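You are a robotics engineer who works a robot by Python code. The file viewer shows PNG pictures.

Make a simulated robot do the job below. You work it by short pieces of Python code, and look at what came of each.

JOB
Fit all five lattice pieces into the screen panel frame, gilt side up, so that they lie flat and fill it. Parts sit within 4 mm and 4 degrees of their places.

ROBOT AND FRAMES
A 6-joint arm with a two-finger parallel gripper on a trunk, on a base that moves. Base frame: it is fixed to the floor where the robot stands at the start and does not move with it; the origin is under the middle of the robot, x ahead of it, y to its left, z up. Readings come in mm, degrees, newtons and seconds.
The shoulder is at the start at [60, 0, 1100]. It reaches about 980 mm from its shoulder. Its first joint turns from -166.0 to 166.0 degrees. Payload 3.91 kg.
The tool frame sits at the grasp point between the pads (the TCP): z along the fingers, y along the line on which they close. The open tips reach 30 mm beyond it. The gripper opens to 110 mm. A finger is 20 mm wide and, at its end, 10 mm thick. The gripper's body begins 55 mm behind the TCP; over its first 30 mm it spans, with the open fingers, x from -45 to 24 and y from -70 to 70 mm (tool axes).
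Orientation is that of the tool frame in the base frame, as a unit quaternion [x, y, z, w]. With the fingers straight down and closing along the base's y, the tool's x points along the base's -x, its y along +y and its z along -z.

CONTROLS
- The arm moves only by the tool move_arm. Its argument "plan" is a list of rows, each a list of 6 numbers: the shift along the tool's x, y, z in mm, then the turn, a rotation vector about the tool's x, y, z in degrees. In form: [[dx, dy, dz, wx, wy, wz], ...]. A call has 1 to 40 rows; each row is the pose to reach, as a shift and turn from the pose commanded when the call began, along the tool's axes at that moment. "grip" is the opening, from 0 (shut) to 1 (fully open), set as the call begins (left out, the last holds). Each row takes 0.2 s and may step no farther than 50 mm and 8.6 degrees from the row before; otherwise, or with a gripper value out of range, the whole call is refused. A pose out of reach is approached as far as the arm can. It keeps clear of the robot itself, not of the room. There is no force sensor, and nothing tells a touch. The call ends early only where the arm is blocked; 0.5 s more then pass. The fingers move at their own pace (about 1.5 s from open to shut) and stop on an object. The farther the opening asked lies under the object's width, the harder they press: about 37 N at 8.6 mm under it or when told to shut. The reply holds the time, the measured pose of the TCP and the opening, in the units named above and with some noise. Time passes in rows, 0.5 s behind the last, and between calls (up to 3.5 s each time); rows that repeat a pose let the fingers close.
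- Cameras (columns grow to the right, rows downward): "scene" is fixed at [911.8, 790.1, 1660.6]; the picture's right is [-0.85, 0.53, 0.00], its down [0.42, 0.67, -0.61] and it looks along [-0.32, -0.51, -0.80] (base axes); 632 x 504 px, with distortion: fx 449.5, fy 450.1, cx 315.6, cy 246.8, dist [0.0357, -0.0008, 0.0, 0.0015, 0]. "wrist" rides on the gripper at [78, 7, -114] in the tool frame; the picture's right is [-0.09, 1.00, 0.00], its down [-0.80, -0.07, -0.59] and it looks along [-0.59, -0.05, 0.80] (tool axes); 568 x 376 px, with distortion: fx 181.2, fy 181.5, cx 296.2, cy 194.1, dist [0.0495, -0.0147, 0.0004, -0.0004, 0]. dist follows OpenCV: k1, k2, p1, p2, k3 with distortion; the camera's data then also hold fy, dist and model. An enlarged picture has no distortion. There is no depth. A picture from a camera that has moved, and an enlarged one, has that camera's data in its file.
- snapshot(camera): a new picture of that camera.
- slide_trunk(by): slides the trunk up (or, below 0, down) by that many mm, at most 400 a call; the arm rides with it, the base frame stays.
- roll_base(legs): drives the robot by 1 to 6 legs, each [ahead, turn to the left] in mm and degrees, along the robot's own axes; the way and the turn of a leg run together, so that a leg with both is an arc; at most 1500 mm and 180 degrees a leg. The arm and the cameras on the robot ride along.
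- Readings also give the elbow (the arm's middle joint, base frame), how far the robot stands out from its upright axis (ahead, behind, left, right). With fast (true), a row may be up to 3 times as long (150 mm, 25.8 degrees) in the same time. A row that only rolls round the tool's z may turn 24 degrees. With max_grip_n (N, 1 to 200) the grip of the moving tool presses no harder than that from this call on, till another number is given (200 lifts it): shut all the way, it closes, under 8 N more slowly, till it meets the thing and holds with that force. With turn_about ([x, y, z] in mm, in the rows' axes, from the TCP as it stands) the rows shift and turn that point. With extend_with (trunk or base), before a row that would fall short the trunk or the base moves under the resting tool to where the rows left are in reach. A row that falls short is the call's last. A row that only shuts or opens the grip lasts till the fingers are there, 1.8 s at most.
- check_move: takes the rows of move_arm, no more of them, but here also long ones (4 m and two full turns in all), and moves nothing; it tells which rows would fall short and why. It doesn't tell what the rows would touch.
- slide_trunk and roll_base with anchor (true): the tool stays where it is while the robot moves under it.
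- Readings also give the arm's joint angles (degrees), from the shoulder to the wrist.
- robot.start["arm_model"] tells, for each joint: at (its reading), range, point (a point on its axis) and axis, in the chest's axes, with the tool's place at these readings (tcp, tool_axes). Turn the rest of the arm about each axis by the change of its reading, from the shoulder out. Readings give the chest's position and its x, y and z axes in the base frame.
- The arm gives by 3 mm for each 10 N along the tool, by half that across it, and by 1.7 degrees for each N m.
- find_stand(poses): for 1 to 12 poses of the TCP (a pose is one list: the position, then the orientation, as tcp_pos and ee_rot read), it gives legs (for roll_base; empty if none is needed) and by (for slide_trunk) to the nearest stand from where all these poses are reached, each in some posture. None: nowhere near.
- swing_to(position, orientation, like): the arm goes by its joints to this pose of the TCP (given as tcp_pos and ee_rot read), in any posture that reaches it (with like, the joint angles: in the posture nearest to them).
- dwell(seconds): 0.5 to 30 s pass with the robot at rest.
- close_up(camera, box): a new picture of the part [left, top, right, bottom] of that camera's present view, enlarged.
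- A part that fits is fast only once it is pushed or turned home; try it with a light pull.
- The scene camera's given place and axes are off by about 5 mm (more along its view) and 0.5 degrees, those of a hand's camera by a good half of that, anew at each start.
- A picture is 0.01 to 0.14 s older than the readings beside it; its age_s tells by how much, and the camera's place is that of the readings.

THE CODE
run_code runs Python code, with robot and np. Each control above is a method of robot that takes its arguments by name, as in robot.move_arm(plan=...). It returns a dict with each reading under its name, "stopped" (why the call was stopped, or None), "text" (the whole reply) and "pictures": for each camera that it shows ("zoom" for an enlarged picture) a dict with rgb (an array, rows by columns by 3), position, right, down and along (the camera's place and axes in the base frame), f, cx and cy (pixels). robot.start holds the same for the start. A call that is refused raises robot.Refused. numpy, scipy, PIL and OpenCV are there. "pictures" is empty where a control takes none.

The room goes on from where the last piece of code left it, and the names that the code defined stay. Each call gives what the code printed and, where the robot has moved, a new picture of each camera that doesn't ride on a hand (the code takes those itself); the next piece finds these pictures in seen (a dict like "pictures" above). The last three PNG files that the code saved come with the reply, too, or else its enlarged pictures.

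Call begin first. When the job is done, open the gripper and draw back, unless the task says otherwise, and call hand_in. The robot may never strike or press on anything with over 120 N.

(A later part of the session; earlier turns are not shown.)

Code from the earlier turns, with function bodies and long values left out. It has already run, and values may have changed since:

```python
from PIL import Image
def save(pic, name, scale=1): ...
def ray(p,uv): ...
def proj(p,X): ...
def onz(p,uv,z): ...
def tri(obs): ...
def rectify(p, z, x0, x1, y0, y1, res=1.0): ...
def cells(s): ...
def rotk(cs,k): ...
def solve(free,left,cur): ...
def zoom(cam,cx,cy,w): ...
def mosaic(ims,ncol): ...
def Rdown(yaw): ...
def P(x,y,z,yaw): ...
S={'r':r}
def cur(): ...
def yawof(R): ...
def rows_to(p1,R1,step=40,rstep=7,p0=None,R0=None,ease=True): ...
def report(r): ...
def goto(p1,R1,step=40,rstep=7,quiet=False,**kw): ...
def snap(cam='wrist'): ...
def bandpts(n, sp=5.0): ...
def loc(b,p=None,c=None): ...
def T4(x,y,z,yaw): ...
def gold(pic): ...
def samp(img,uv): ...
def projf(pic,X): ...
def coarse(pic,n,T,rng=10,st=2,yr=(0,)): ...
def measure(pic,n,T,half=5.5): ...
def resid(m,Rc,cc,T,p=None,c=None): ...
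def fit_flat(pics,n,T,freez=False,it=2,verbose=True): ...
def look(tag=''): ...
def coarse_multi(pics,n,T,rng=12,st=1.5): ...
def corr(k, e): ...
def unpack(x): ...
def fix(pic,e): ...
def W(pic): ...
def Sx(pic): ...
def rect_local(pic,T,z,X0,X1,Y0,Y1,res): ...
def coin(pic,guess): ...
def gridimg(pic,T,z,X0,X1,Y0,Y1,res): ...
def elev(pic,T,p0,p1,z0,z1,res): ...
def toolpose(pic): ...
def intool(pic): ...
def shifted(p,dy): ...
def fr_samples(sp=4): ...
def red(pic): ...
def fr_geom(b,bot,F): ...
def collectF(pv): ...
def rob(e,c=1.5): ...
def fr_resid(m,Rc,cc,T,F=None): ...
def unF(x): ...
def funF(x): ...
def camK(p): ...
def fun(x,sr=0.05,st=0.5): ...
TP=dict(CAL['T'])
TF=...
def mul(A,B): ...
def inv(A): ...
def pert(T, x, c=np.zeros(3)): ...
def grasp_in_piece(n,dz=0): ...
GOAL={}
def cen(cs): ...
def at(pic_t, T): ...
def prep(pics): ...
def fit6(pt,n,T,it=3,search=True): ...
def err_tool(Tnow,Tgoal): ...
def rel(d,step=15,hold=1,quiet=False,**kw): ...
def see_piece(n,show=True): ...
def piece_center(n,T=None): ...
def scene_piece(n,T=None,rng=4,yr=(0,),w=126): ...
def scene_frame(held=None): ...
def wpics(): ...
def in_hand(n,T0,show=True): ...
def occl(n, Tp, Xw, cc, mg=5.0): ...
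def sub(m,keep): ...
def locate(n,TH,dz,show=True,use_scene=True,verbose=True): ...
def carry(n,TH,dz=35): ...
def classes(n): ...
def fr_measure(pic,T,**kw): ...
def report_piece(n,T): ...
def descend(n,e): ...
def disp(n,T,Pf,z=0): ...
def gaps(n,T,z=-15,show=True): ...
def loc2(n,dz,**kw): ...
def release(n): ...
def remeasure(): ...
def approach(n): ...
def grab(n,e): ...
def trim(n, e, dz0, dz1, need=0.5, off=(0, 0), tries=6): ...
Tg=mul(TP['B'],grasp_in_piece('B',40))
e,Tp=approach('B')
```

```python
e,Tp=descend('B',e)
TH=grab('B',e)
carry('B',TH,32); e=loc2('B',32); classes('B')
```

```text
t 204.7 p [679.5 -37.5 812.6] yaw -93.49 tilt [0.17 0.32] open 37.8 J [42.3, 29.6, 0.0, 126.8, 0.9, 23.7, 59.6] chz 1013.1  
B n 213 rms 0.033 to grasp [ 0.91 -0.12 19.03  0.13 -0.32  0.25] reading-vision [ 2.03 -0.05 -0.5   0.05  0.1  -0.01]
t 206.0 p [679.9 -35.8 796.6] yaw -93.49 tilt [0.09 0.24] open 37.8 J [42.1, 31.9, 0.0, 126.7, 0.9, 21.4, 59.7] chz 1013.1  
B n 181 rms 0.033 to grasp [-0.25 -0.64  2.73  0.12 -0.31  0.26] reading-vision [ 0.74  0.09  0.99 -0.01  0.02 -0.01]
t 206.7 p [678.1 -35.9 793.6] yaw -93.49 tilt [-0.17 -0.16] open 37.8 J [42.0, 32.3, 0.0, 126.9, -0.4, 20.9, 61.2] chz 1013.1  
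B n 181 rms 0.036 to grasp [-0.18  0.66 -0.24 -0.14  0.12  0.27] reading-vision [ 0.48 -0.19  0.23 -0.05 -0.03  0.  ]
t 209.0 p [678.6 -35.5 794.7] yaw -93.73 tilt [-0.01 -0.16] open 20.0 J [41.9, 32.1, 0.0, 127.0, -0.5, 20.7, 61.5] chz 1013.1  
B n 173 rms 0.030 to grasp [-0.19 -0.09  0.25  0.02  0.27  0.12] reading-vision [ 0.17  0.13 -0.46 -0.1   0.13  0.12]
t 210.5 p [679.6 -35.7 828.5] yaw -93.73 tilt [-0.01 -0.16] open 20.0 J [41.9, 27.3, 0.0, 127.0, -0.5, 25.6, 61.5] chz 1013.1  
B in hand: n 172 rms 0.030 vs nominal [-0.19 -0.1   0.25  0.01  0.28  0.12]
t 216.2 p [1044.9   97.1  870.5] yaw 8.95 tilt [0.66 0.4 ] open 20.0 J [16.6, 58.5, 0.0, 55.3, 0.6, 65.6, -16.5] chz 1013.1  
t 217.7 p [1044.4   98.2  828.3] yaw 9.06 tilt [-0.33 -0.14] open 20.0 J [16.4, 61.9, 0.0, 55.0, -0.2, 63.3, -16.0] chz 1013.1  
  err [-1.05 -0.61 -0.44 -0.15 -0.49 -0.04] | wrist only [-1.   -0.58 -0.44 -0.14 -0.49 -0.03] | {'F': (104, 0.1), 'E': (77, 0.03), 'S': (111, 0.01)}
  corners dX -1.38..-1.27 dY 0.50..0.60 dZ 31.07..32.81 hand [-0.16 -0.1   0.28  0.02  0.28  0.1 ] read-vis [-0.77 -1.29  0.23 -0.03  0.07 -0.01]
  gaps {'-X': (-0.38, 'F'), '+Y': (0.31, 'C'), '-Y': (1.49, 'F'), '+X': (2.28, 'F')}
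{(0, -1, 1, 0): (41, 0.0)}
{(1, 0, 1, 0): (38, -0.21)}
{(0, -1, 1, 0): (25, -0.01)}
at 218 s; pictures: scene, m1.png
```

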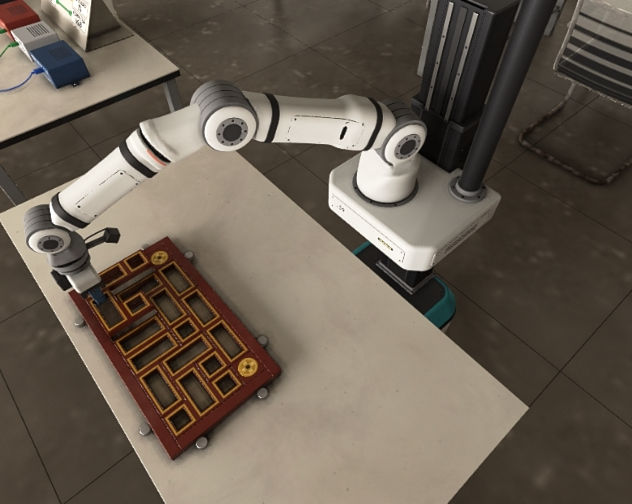

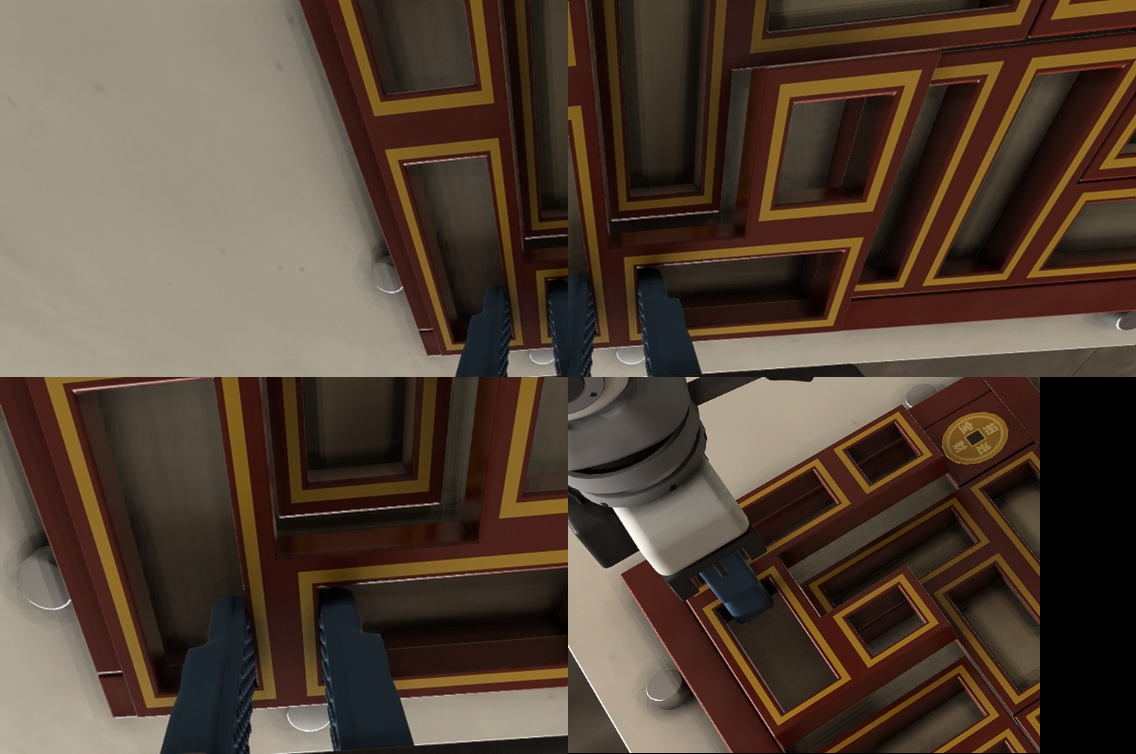

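```python
rel(e*[.9,.7,1,.5,.6,0]+[0,0,13,0,0,0],step=5); e=loc2('B',19)
```

```text
t 219.0 p [1044.5   97.2  816.2] yaw 9.06 tilt [0.46 0.04] open 20.0 J [16.5, 62.5, 0.0, 55.8, 0.0, 61.2, -16.2] chz 1013.1  
  err [-0.37 -0.34  0.33 -0.17  0.36 -0.05] | wrist only [ 0.16 -0.43  0.32 -0.19  0.33  0.02] | {'F': (161, 0.18), 'E': (69, 0.03), 'S': (109, 0.04)}
  corners dX -0.20..-0.06 dY 0.21..0.35 dZ 18.50..19.64 hand [-0.16 -0.1   0.29  0.02  0.29  0.1 ] read-vis [-0.04  0.59 -0.72 -0.07  0.11  0.05]
  gaps {'-X': (0.81, 'F'), '+Y': (0.59, 'C'), '-Y': (1.21, 'F'), '+X': (1.06, 'F')}
at 219 s; pictures: scene, m1.png
```

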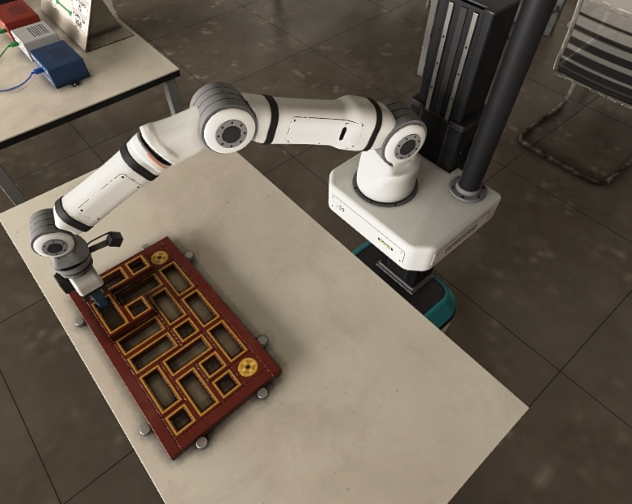

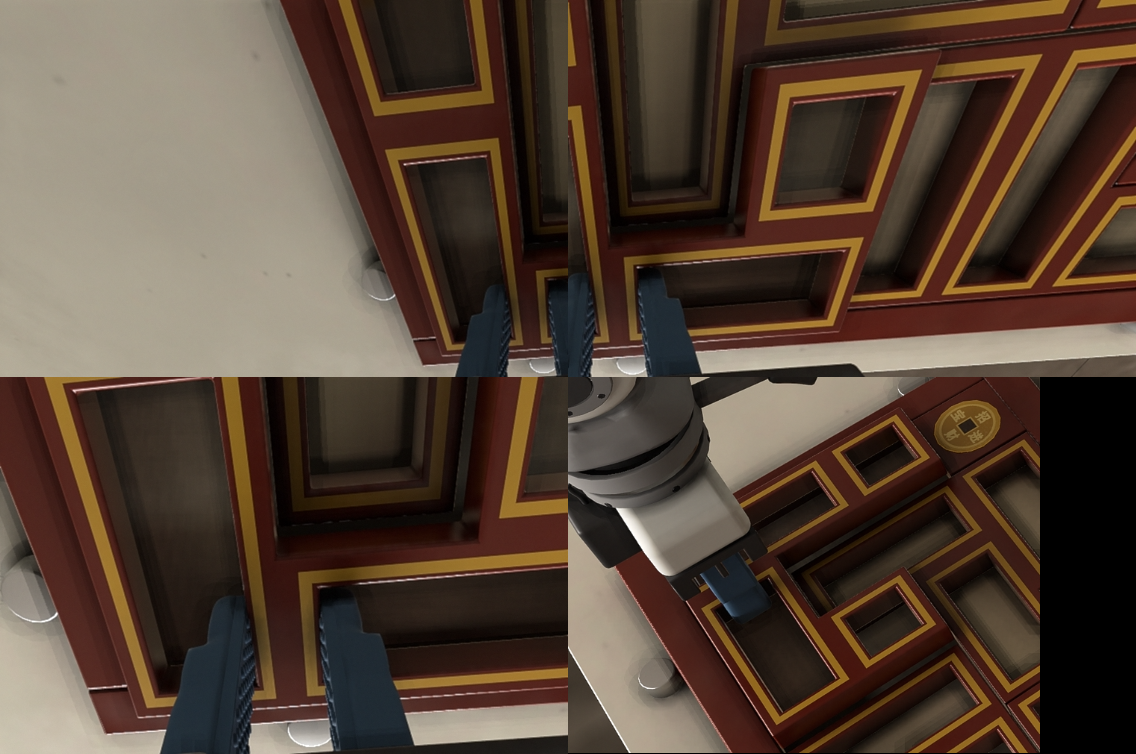

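```python
rel([0,0,2.5,0,0,0],step=2); e=loc2('B',16.8,show=False)
if S['mg']>0.35:
    rel([0,0,4,0,0,0],step=2); e=loc2('B',12.8)
```

```text
t 220.1 p [1044.4   97.1  814. ] yaw 9.06 tilt [0.46 0.04] open 20.0 J [16.5, 62.5, 0.0, 56.1, 0.0, 60.8, -16.2] chz 1013.1  
  err [-1.03  0.41 -0.19 -0.17  0.32 -0.07] | wrist only [-0.36  0.39 -0.17 -0.18  0.24  0.02] | {'F': (162, 0.22), 'C': (4, 0.17), 'E': (68, 0.04), 'S': (108, 0.04)}
  corners dX -0.90..-0.72 dY -0.55..-0.37 dZ 15.86..16.90 hand [-0.16 -0.1   0.29  0.02  0.28  0.09] read-vis [ 0.9   1.38 -0.05  0.02  0.22  0.03]
  gaps {'-X': (0.11, 'F'), '+Y': (1.33, 'C'), '-Y': (0.45, 'F'), '+X': (1.71, 'F')}
at 220 s; pictures: scene, 576_zoom.png, 577_zoom.png, 578_zoom.png
```

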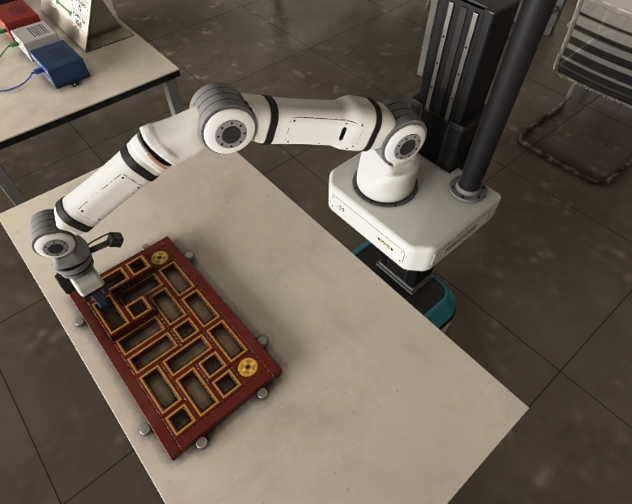

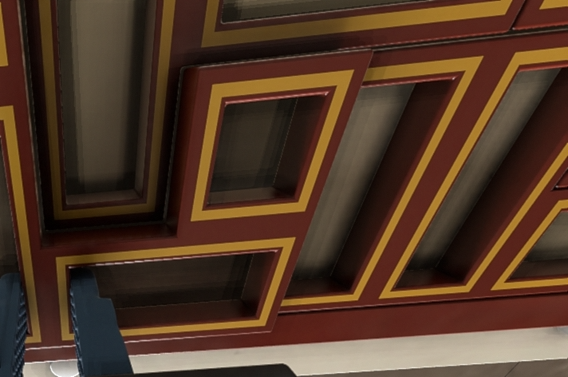

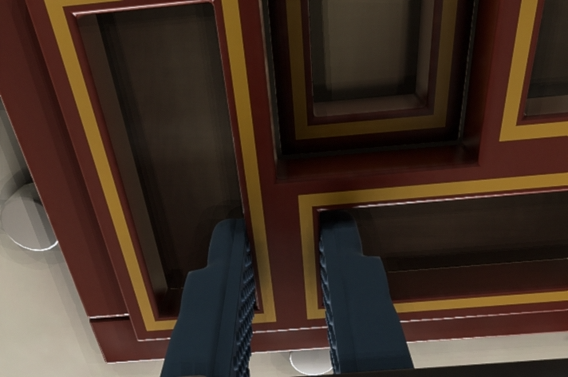

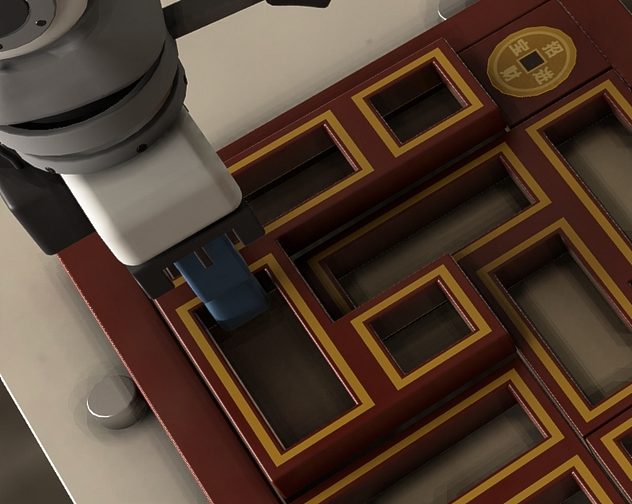

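```python
rel([-0.6,0.15,0.1,0,0,0]); e=loc2('B',16.5)
```

```text
t 220.6 p [1044.4   97.2  814.2] yaw 9.06 tilt [0.46 0.04] open 20.0 J [16.5, 62.5, 0.0, 56.1, 0.0, 60.8, -16.2] chz 1013.1  
  err [-1.12  0.04 -0.11 -0.17  0.3  -0.04] | wrist only [-0.5  -0.05 -0.1  -0.19  0.24  0.03] | {'F': (162, 0.2), 'C': (3, 0.13), 'E': (68, 0.03), 'S': (109, 0.03)}
  corners dX -0.98..-0.85 dY -0.16..-0.04 dZ 15.67..16.67 hand [-0.16 -0.09  0.28  0.02  0.28  0.09] read-vis [ 0.8   1.02 -0.48  0.02  0.2   0.03]
  gaps {'-X': (0.03, 'F'), '+Y': (0.96, 'C'), '-Y': (0.84, 'F'), '+X': (1.85, 'F')}
at 221 s; pictures: scene, m1.png
```

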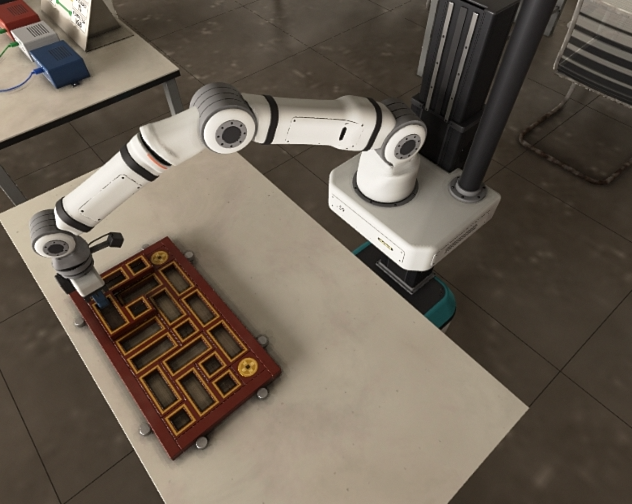

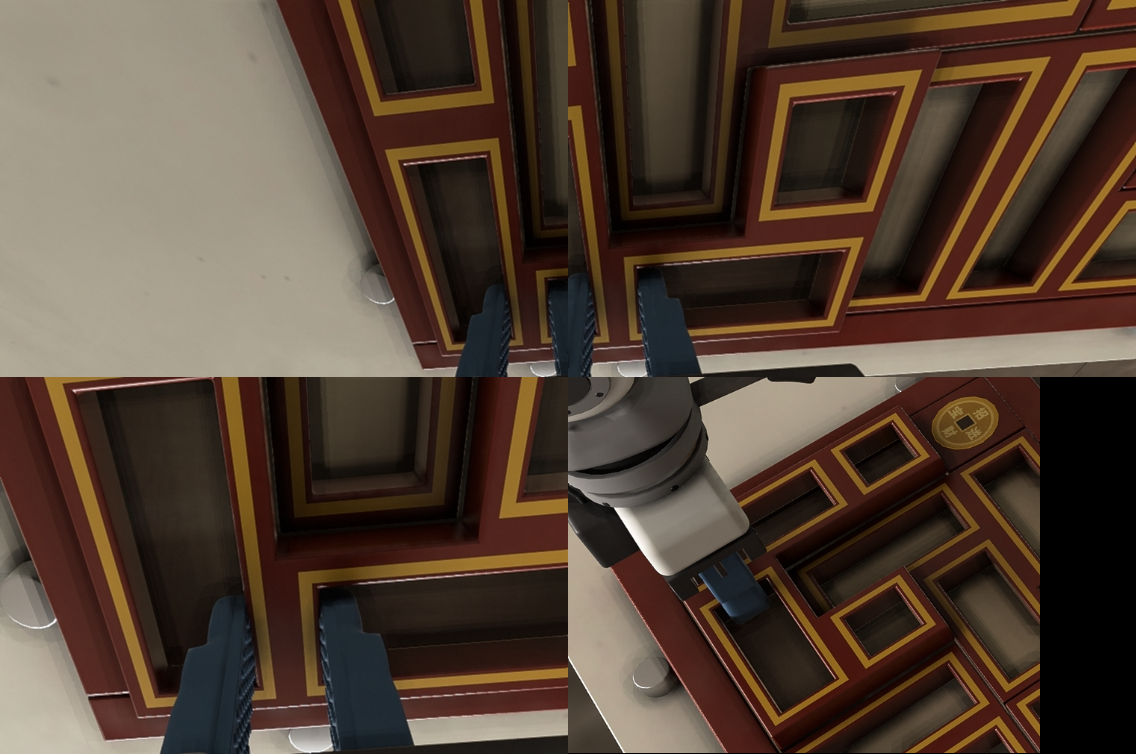

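```python
rel([-0.3,0,0,0,0,0]); e=loc2('B',16.3,show=False)
if S['g']['-X'][0]<0.3:
    rel([-0.25,0,0,0,0,0]); e=loc2('B',16.3,show=False)
Image.fromarray(mosaic([p['rgb'] for p in S['pics']],2)).save('m1.png')
```

```text
t 221.2 p [1044.8   97.2  813.2] yaw 9.06 tilt [0.46 0.04] open 20.0 J [16.5, 62.7, 0.0, 55.7, 0.0, 61.0, -16.2] chz 1013.1  
  err [-0.24  0.65 -0.22 -0.15  0.31 -0.04] | wrist only [ 0.34  0.61 -0.22 -0.16  0.26  0.04] | {'F': (160, 0.19), 'E': (68, 0.02), 'S': (109, 0.03)}
  corners dX -0.09..0.03 dY -0.76..-0.64 dZ 15.37..16.36 hand [-0.16 -0.1   0.28  0.02  0.28  0.09] read-vis [ 0.81  0.9   1.04 -0.09  0.13  0.01]
  gaps {'-X': (0.92, 'F'), '+Y': (1.56, 'C'), '-Y': (0.24, 'F'), '+X': (0.96, 'F')}
at 221 s; pictures: scene, m1.png
```

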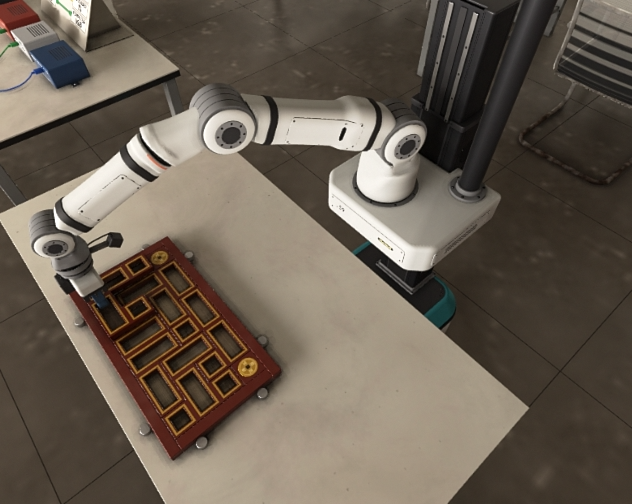

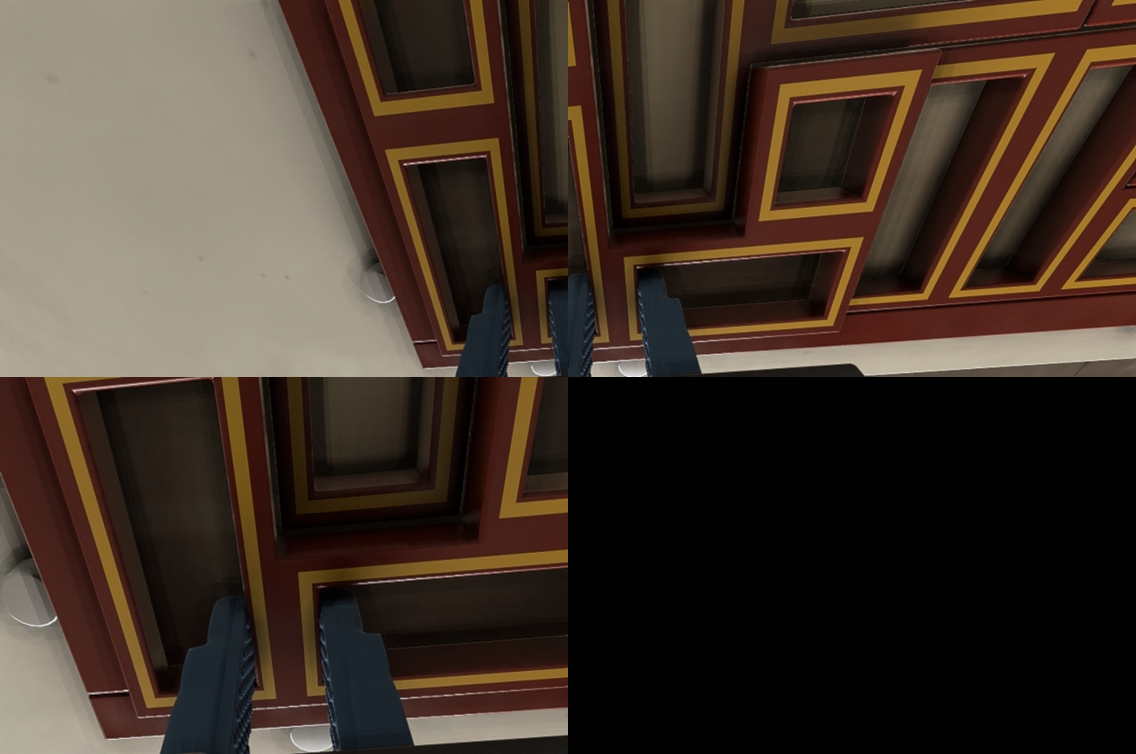

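```python
rel([0,0.25,0,0,0,0]); e=loc2('B',16,show=False)
if S['mg']>0.3:
    rel([0,0,3.2,0,0,0],step=4); e=loc2('B',12.8)
else: Image.fromarray(mosaic([p['rgb'] for p in S['pics']],2)).save('m1.png')
```

```text
t 221.7 p [1044.9   97.3  813.4] yaw 9.06 tilt [0.46 0.04] open 20.0 J [16.5, 62.7, 0.0, 55.8, 0.0, 61.0, -16.2] chz 1013.1  
  err [-0.26  0.36 -0.06 -0.14  0.32 -0.03] | wrist only [ 0.35  0.29 -0.08 -0.15  0.27  0.05] | {'F': (160, 0.18), 'C': (3, 0.09), 'E': (68, 0.02), 'S': (109, 0.03)}
  corners dX -0.09..0.01 dY -0.46..-0.36 dZ 15.21..16.21 hand [-0.16 -0.1   0.29  0.01  0.28  0.09] read-vis [ 0.66  0.69  0.7  -0.09  0.14  0.01]
  gaps {'-X': (0.91, 'F'), '+Y': (1.27, 'C'), '-Y': (0.54, 'F'), '+X': (0.99, 'F')}
t 222.2 p [1044.9   95.6  810.6] yaw 9.06 tilt [0.46 0.04] open 20.0 J [16.5, 63.0, 0.0, 55.6, 0.0, 60.9, -16.2] chz 1013.1  
  err [ 0.    0.36  0.78 -0.15  0.32 -0.04] | wrist only [ 0.54  0.35  0.8  -0.16  0.25  0.04] | {'F': (158, 0.17), 'C': (6, 0.11), 'E': (65, 0.02), 'S': (109, 0.03)}
  corners dX 0.15..0.26 dY -0.46..-0.36 dZ 12.86..13.86 hand [-0.16 -0.1   0.28  0.02  0.28  0.09] read-vis [ 1.02  0.12 -0.84 -0.07  0.16  0.03]
  gaps {'-X': (1.16, 'F'), '+Y': (1.27, 'C'), '-Y': (0.54, 'F'), '+X': (0.74, 'F')}
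at 222 s; pictures: scene, m1.png
```

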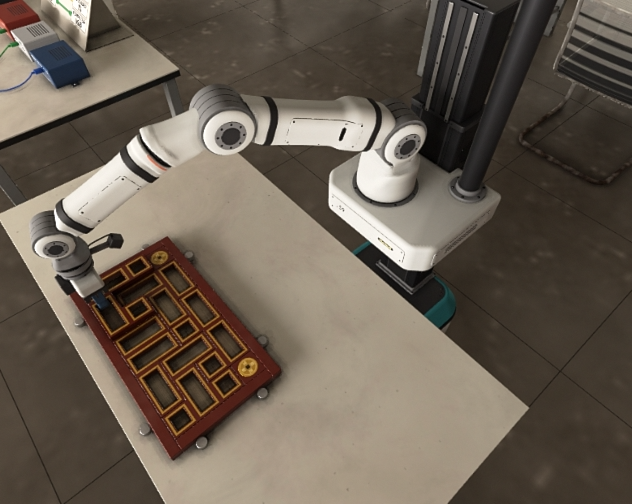

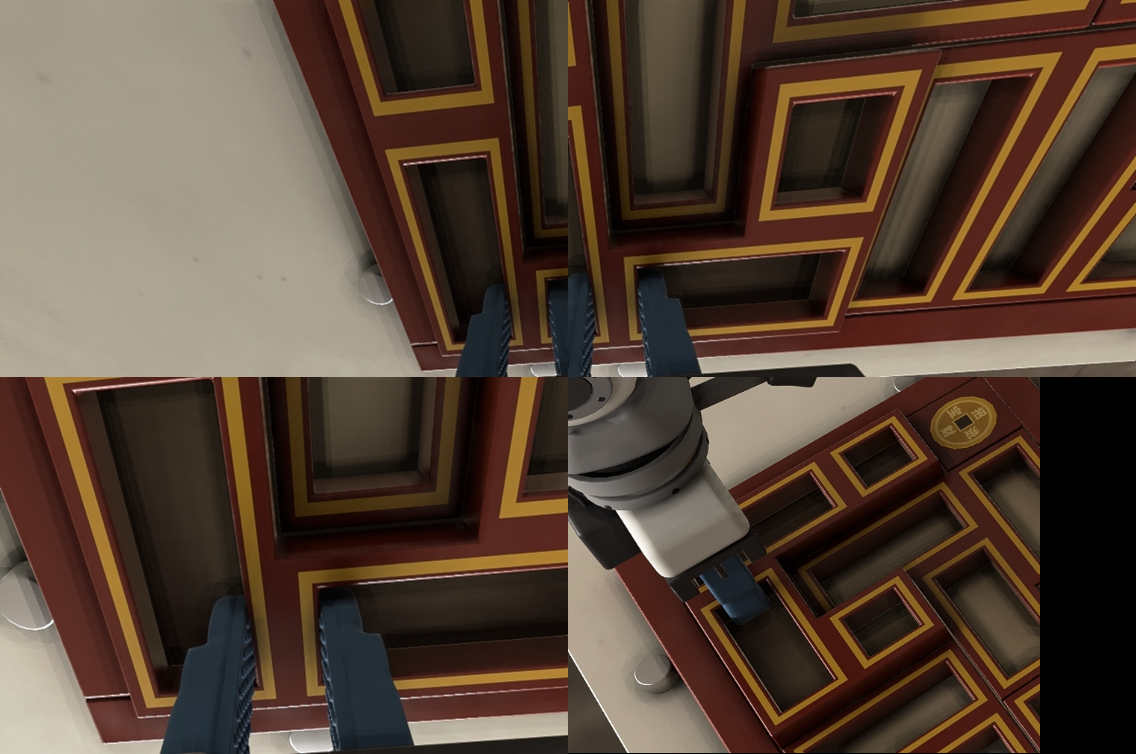

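```python
rel([0,0,5,0,0,0],step=2.5); e=loc2('B',8.3,show=False)
assert e[2]<1.5
rel([.5*e[0],0,6.3+e[2],0,0,0],step=3); e=loc2('B',2.0)
```

```text
t 223.3 p [1046.7   97.2  805.8] yaw 9.06 tilt [0.46 0.04] open 20.0 J [16.5, 63.4, 0.0, 55.6, 0.0, 60.5, -16.2] chz 1013.1  
  err [ 0.26  0.03  0.06 -0.14  0.34 -0.03] | wrist only [ 0.48  0.03  0.11 -0.15  0.34  0.01] | {'F': (146, 0.17), 'C': (38, 0.03), 'E': (62, 0.02), 'S': (108, 0.02)}
  corners dX 0.44..0.52 dY -0.13..-0.06 dZ 7.59..8.65 hand [-0.16 -0.1   0.29  0.02  0.28  0.08] read-vis [-0.05  0.51 -1.77  0.01  0.09  0.02]
  gaps {'-X': (1.44, 'F'), '+Y': (0.95, 'C'), '-Y': (0.87, 'F'), '+X': (0.48, 'F')}
t 224.6 p [1044.8   97.9  799.4] yaw 9.06 tilt [0.46 0.04] open 20.0 J [16.4, 63.9, 0.0, 55.6, 0.0, 60.0, -16.1] chz 1013.1  
  err [ 0.28 -0.45  0.16 -0.1   0.28 -0.02] | wrist only [ 0.29 -0.41  0.19 -0.1   0.29 -0.04] | {'F': (116, 0.17), 'C': (63, 0.03), 'E': (72, 0.03), 'S': (109, 0.02)}
  corners dX 0.43..0.49 dY 0.37..0.43 dZ 1.53..2.38 hand [-0.16 -0.09  0.28  0.02  0.27  0.08] read-vis [ 0.64  0.56 -0.9   0.01  0.08 -0.02]
  gaps {'-X': (1.43, 'F'), '+Y': (0.45, 'C'), '-Y': (1.37, 'F'), '+X': (0.51, 'F')}
at 225 s; pictures: scene, m1.png
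```

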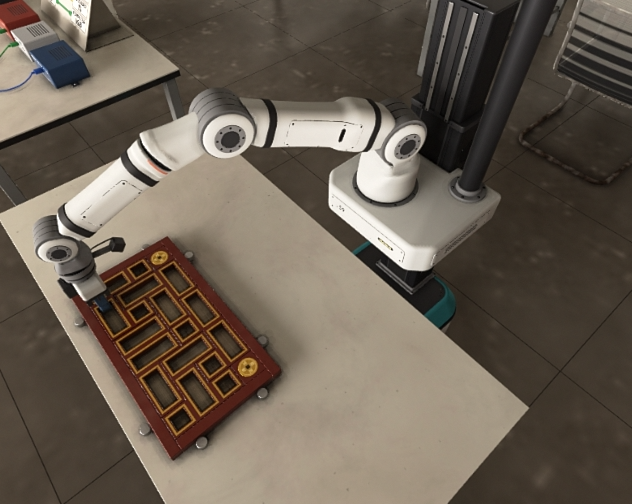

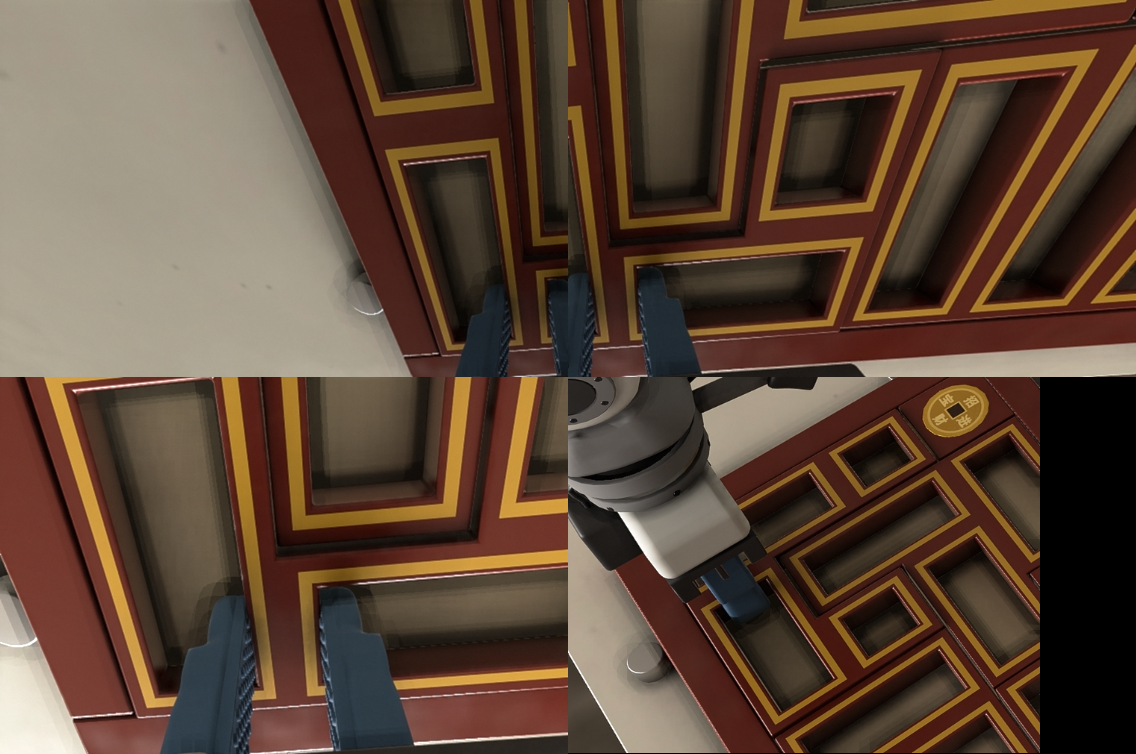

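```python
rel([0.1,0,1.8,0,0,0]); e=loc2('B',0,show=False)
release('B')
def survey(p):
    goto(p,Rdown(8.9),step=30,quiet=True); S['r']=robot.dwell(seconds=0.5)
    pics=wpics(); pt=prep(pics); Tr=toolpose(pics[0]); res={}
    for n in 'ABCDE':
        try:
            Tp,cnt,rms=fit6(pt,n,mul(inv(Tr),mul(TF,GOAL[n])))
            if cnt>90: res[n]=(Tp,cnt)
        except Exception as ex: pass
    Tt,_=locate(None,None,0,show=False)
    for n,(Tp,cnt) in res.items(): print(cnt,end=' '); report_piece(n,mul(Tt,Tp))
    print()
for p in ([985,140,880],[960,260,890],[945,360,880]): survey(p)
goto([700,150,980],Rdown(9),step=35,grip=1.0)
S['r']=robot.dwell(seconds=2.0); report(S['r'])
remeasure(); zs=scene_frame()
Image.fromarray(mosaic([z['rgb'] for z in [zs[1],zs[0],zs[2],zs[3]]],2)).save('m3.png')
```

```text
t 225.1 p [1044.4   97.4  798.4] yaw 8.95 tilt [0.34 0.03] open 20.0 J [16.5, 64.1, 0.0, 55.4, 0.1, 60.1, -16.2] chz 1013.1  
  err [-0.1   0.33  0.28  0.02  0.09 -0.06] | wrist only [-0.12  0.37  0.24  0.04  0.09 -0.09] | {'F': (101, 0.16), 'C': (64, 0.02), 'E': (71, 0.05), 'S': (109, 0.02)}
  corners dX -0.10..0.07 dY -0.35..-0.18 dZ 0.05..0.35 hand [-0.16 -0.11  0.29 -0.01  0.29  0.08] read-vis [ 0.24 -0.07 -0.45 -0.07  0.13  0.04]
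  gaps {'-X': (0.9, 'F'), '+Y': (1.14, 'C'), '-Y': (0.65, 'F'), '+X': (0.93, 'F')}
t 226.5 p [1045.3   96.9  796.9] yaw 8.95 tilt [0.23 0.02] open 34.3 J [16.4, 64.3, 0.0, 55.1, 0.1, 60.3, -16.3] chz 1013.1  
after opening [ 0.    0.21  0.23 -0.02  0.03  0.04]
t 228.1 p [1045.8   96.2  823.3] yaw 8.95 tilt [0.23 0.02] open 34.3 J [16.5, 62.3, 0.0, 55.2, 0.1, 62.3, -16.3] chz 1013.1  
t 229.3 p [1043.9   98.3  874.2] yaw 8.95 tilt [0.34 0.03] open 34.3 J [16.4, 58.6, 0.0, 54.5, 0.1, 66.6, -16.3] chz 1013.1  
239 B lies: dX -0.02..0.28 dY -0.05..0.25 dZ -0.13..0.39 rot [-0.12 -0.07  0.11]
214 C lies: dX -0.62..-0.33 dY -0.15..0.14 dZ -0.08..0.27 rot [ 0.12 -0.01 -0.1 ]
106 D lies: dX -0.10..0.02 dY -0.31..-0.19 dZ 0.16..0.40 rot [-0.06 -0.04  0.05]
190 E lies: dX -0.09..-0.04 dY 0.08..0.10 dZ -0.05..0.22 rot [-0.13  0.01  0.01]

164 A lies: dX -0.64..-0.64 dY -0.05..-0.05 dZ -0.05..0.26 rot [-0.06  0.07 -0.  ]
194 B lies: dX -0.00..0.39 dY 0.04..0.43 dZ 0.08..0.40 rot [-0.11 -0.01  0.14]
157 C lies: dX -0.55..-0.30 dY -0.00..0.25 dZ 0.14..0.43 rot [ 0.06  0.07 -0.09]
187 D lies: dX -0.04..0.06 dY -0.06..0.04 dZ -0.05..0.29 rot [-0.05 -0.11  0.04]
250 E lies: dX -0.17..0.05 dY 0.11..0.22 dZ -0.16..0.35 rot [-0.23  0.04  0.06]

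185 A lies: dX -0.65..-0.61 dY -0.01..0.01 dZ 0.08..0.27 rot [ 0.06 -0.03 -0.01]
132 B lies: dX -0.00..0.33 dY 0.31..0.64 dZ 0.20..0.48 rot [-0.05 -0.05  0.12]
132 C lies: dX -0.57..-0.27 dY 0.23..0.53 dZ 0.31..0.55 rot [ 0.01  0.08 -0.11]
245 D lies: dX -0.05..0.13 dY -0.02..0.16 dZ -0.03..0.13 rot [-0.02 -0.05  0.07]
216 E lies: dX -0.40..-0.01 dY 0.20..0.40 dZ 0.17..0.50 rot [-0.07 -0.05  0.11]

t 238.3 p [698.8 148.6 978.7] yaw 9.06 tilt [0.09 0.35] open 109.9 J [15.4, 4.8, 0.0, 128.0, 0.6, 47.2, -15.6] chz 1013.1  
t 240.3 p [698.9 148.8 978.7] yaw 9.06 tilt [-0.03  0.34] open 109.9 J [15.4, 4.9, 0.0, 127.9, 0.5, 47.2, -15.5] chz 1013.1  
A moved [-0.57 -0.17  0.  ] yaw 98.95 was 98.93
A lies: dX -0.62..-0.56 dY -0.09..-0.06 dZ 0.00..0.00 rot [0.   0.   0.02]
C moved [-0.41 -0.08  0.  ] yaw -81.17 was -81.07
C lies: dX -0.52..-0.25 dY -0.16..0.11 dZ 0.00..0.00 rot [-0.   0.  -0.1]
D moved [0.04 0.07 0.  ] yaw 9.02 was 8.93
D lies: dX -0.06..0.18 dY -0.05..0.20 dZ 0.00..0.00 rot [0.   0.   0.09]
E moved [-0.05  0.18  0.  ] yaw 99.0 was 98.93
E lies: dX -0.17..0.08 dY 0.12..0.24 dZ 0.00..0.00 rot [0.   0.   0.07]
B moved [0.27 0.2  0.  ] yaw 99.03 was 98.93
B lies: dX 0.14..0.42 dY -0.01..0.26 dZ 0.00..0.00 rot [0.  0.  0.1]
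frame shift [0.06 0.05 0.01] 223
at 240 s; pictures: scene, m2.png, m3.png
```

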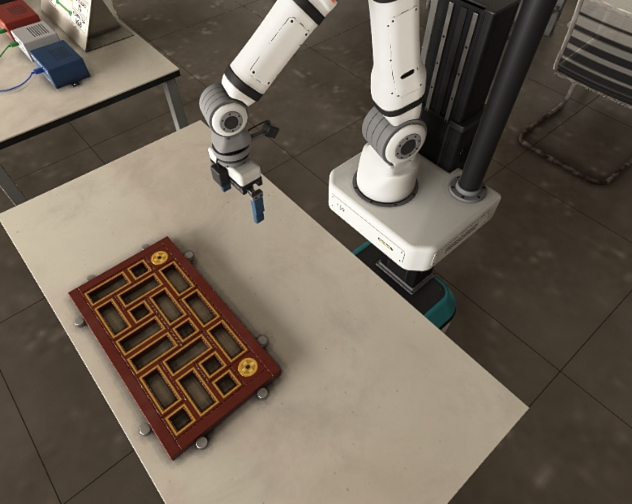

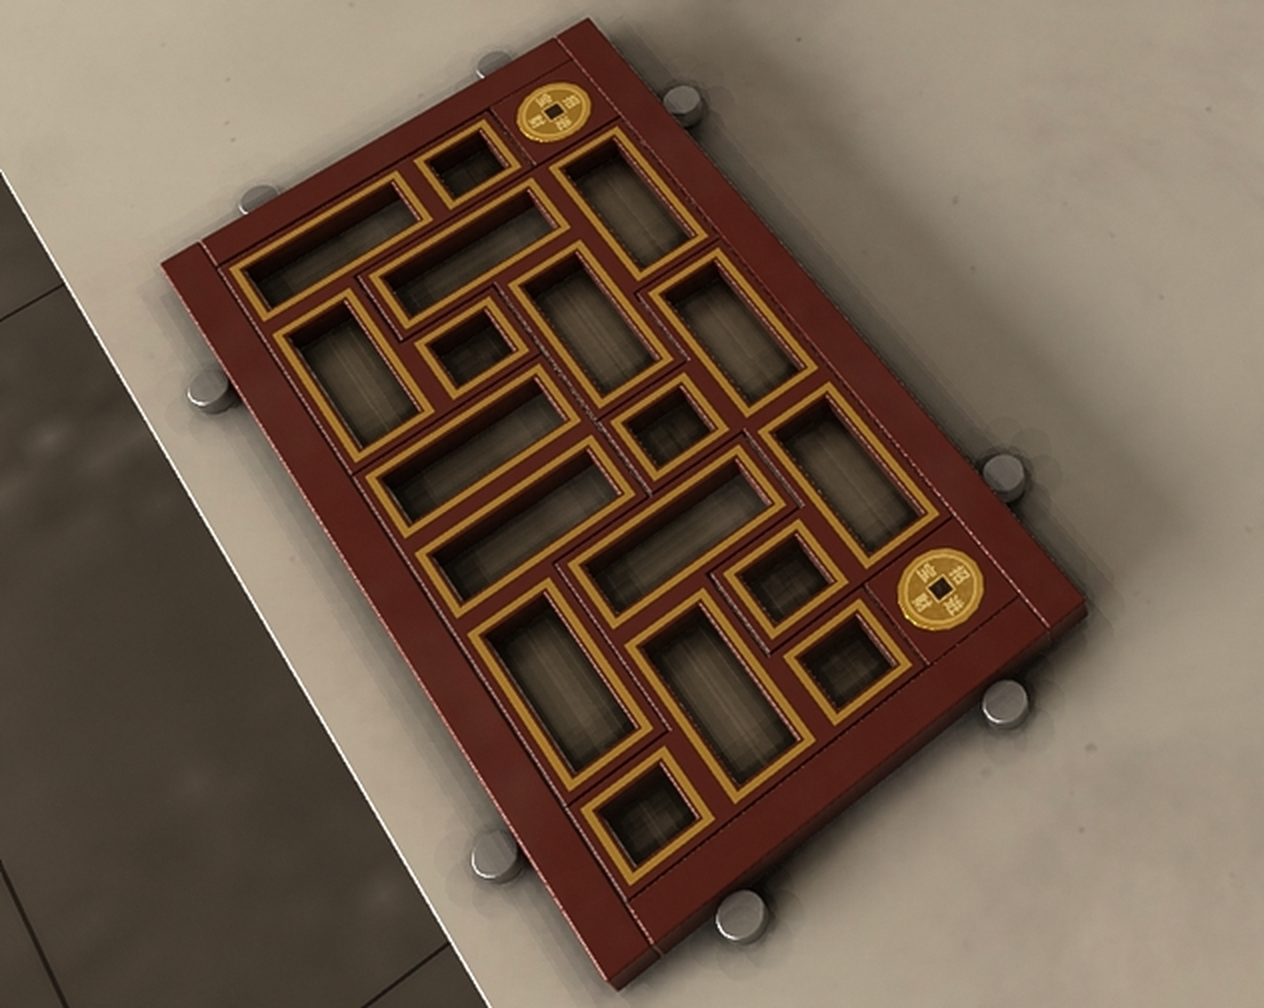

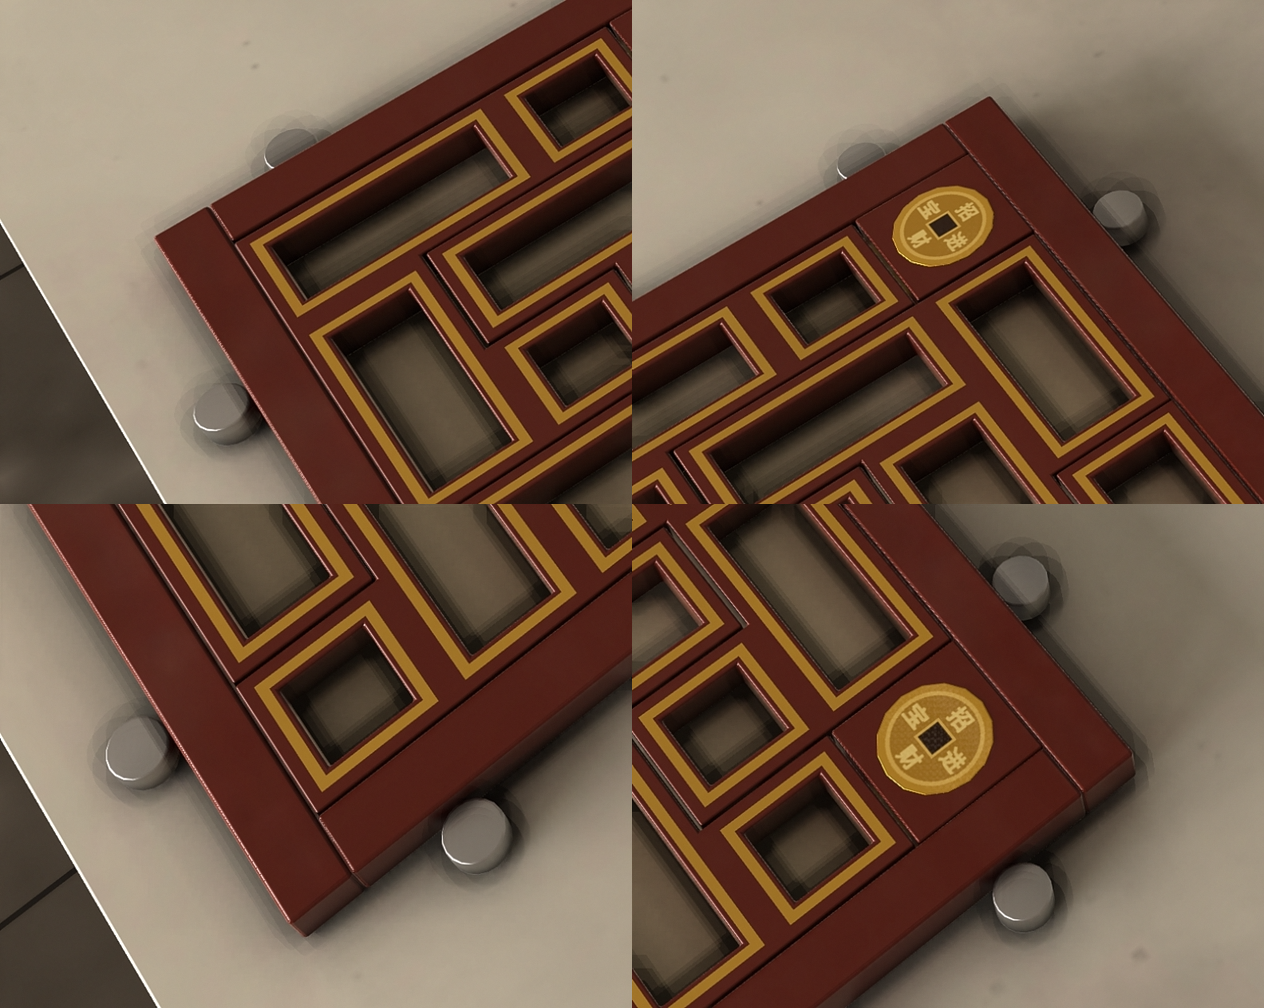

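Request:
hand_in()

```text
Handed in.
```

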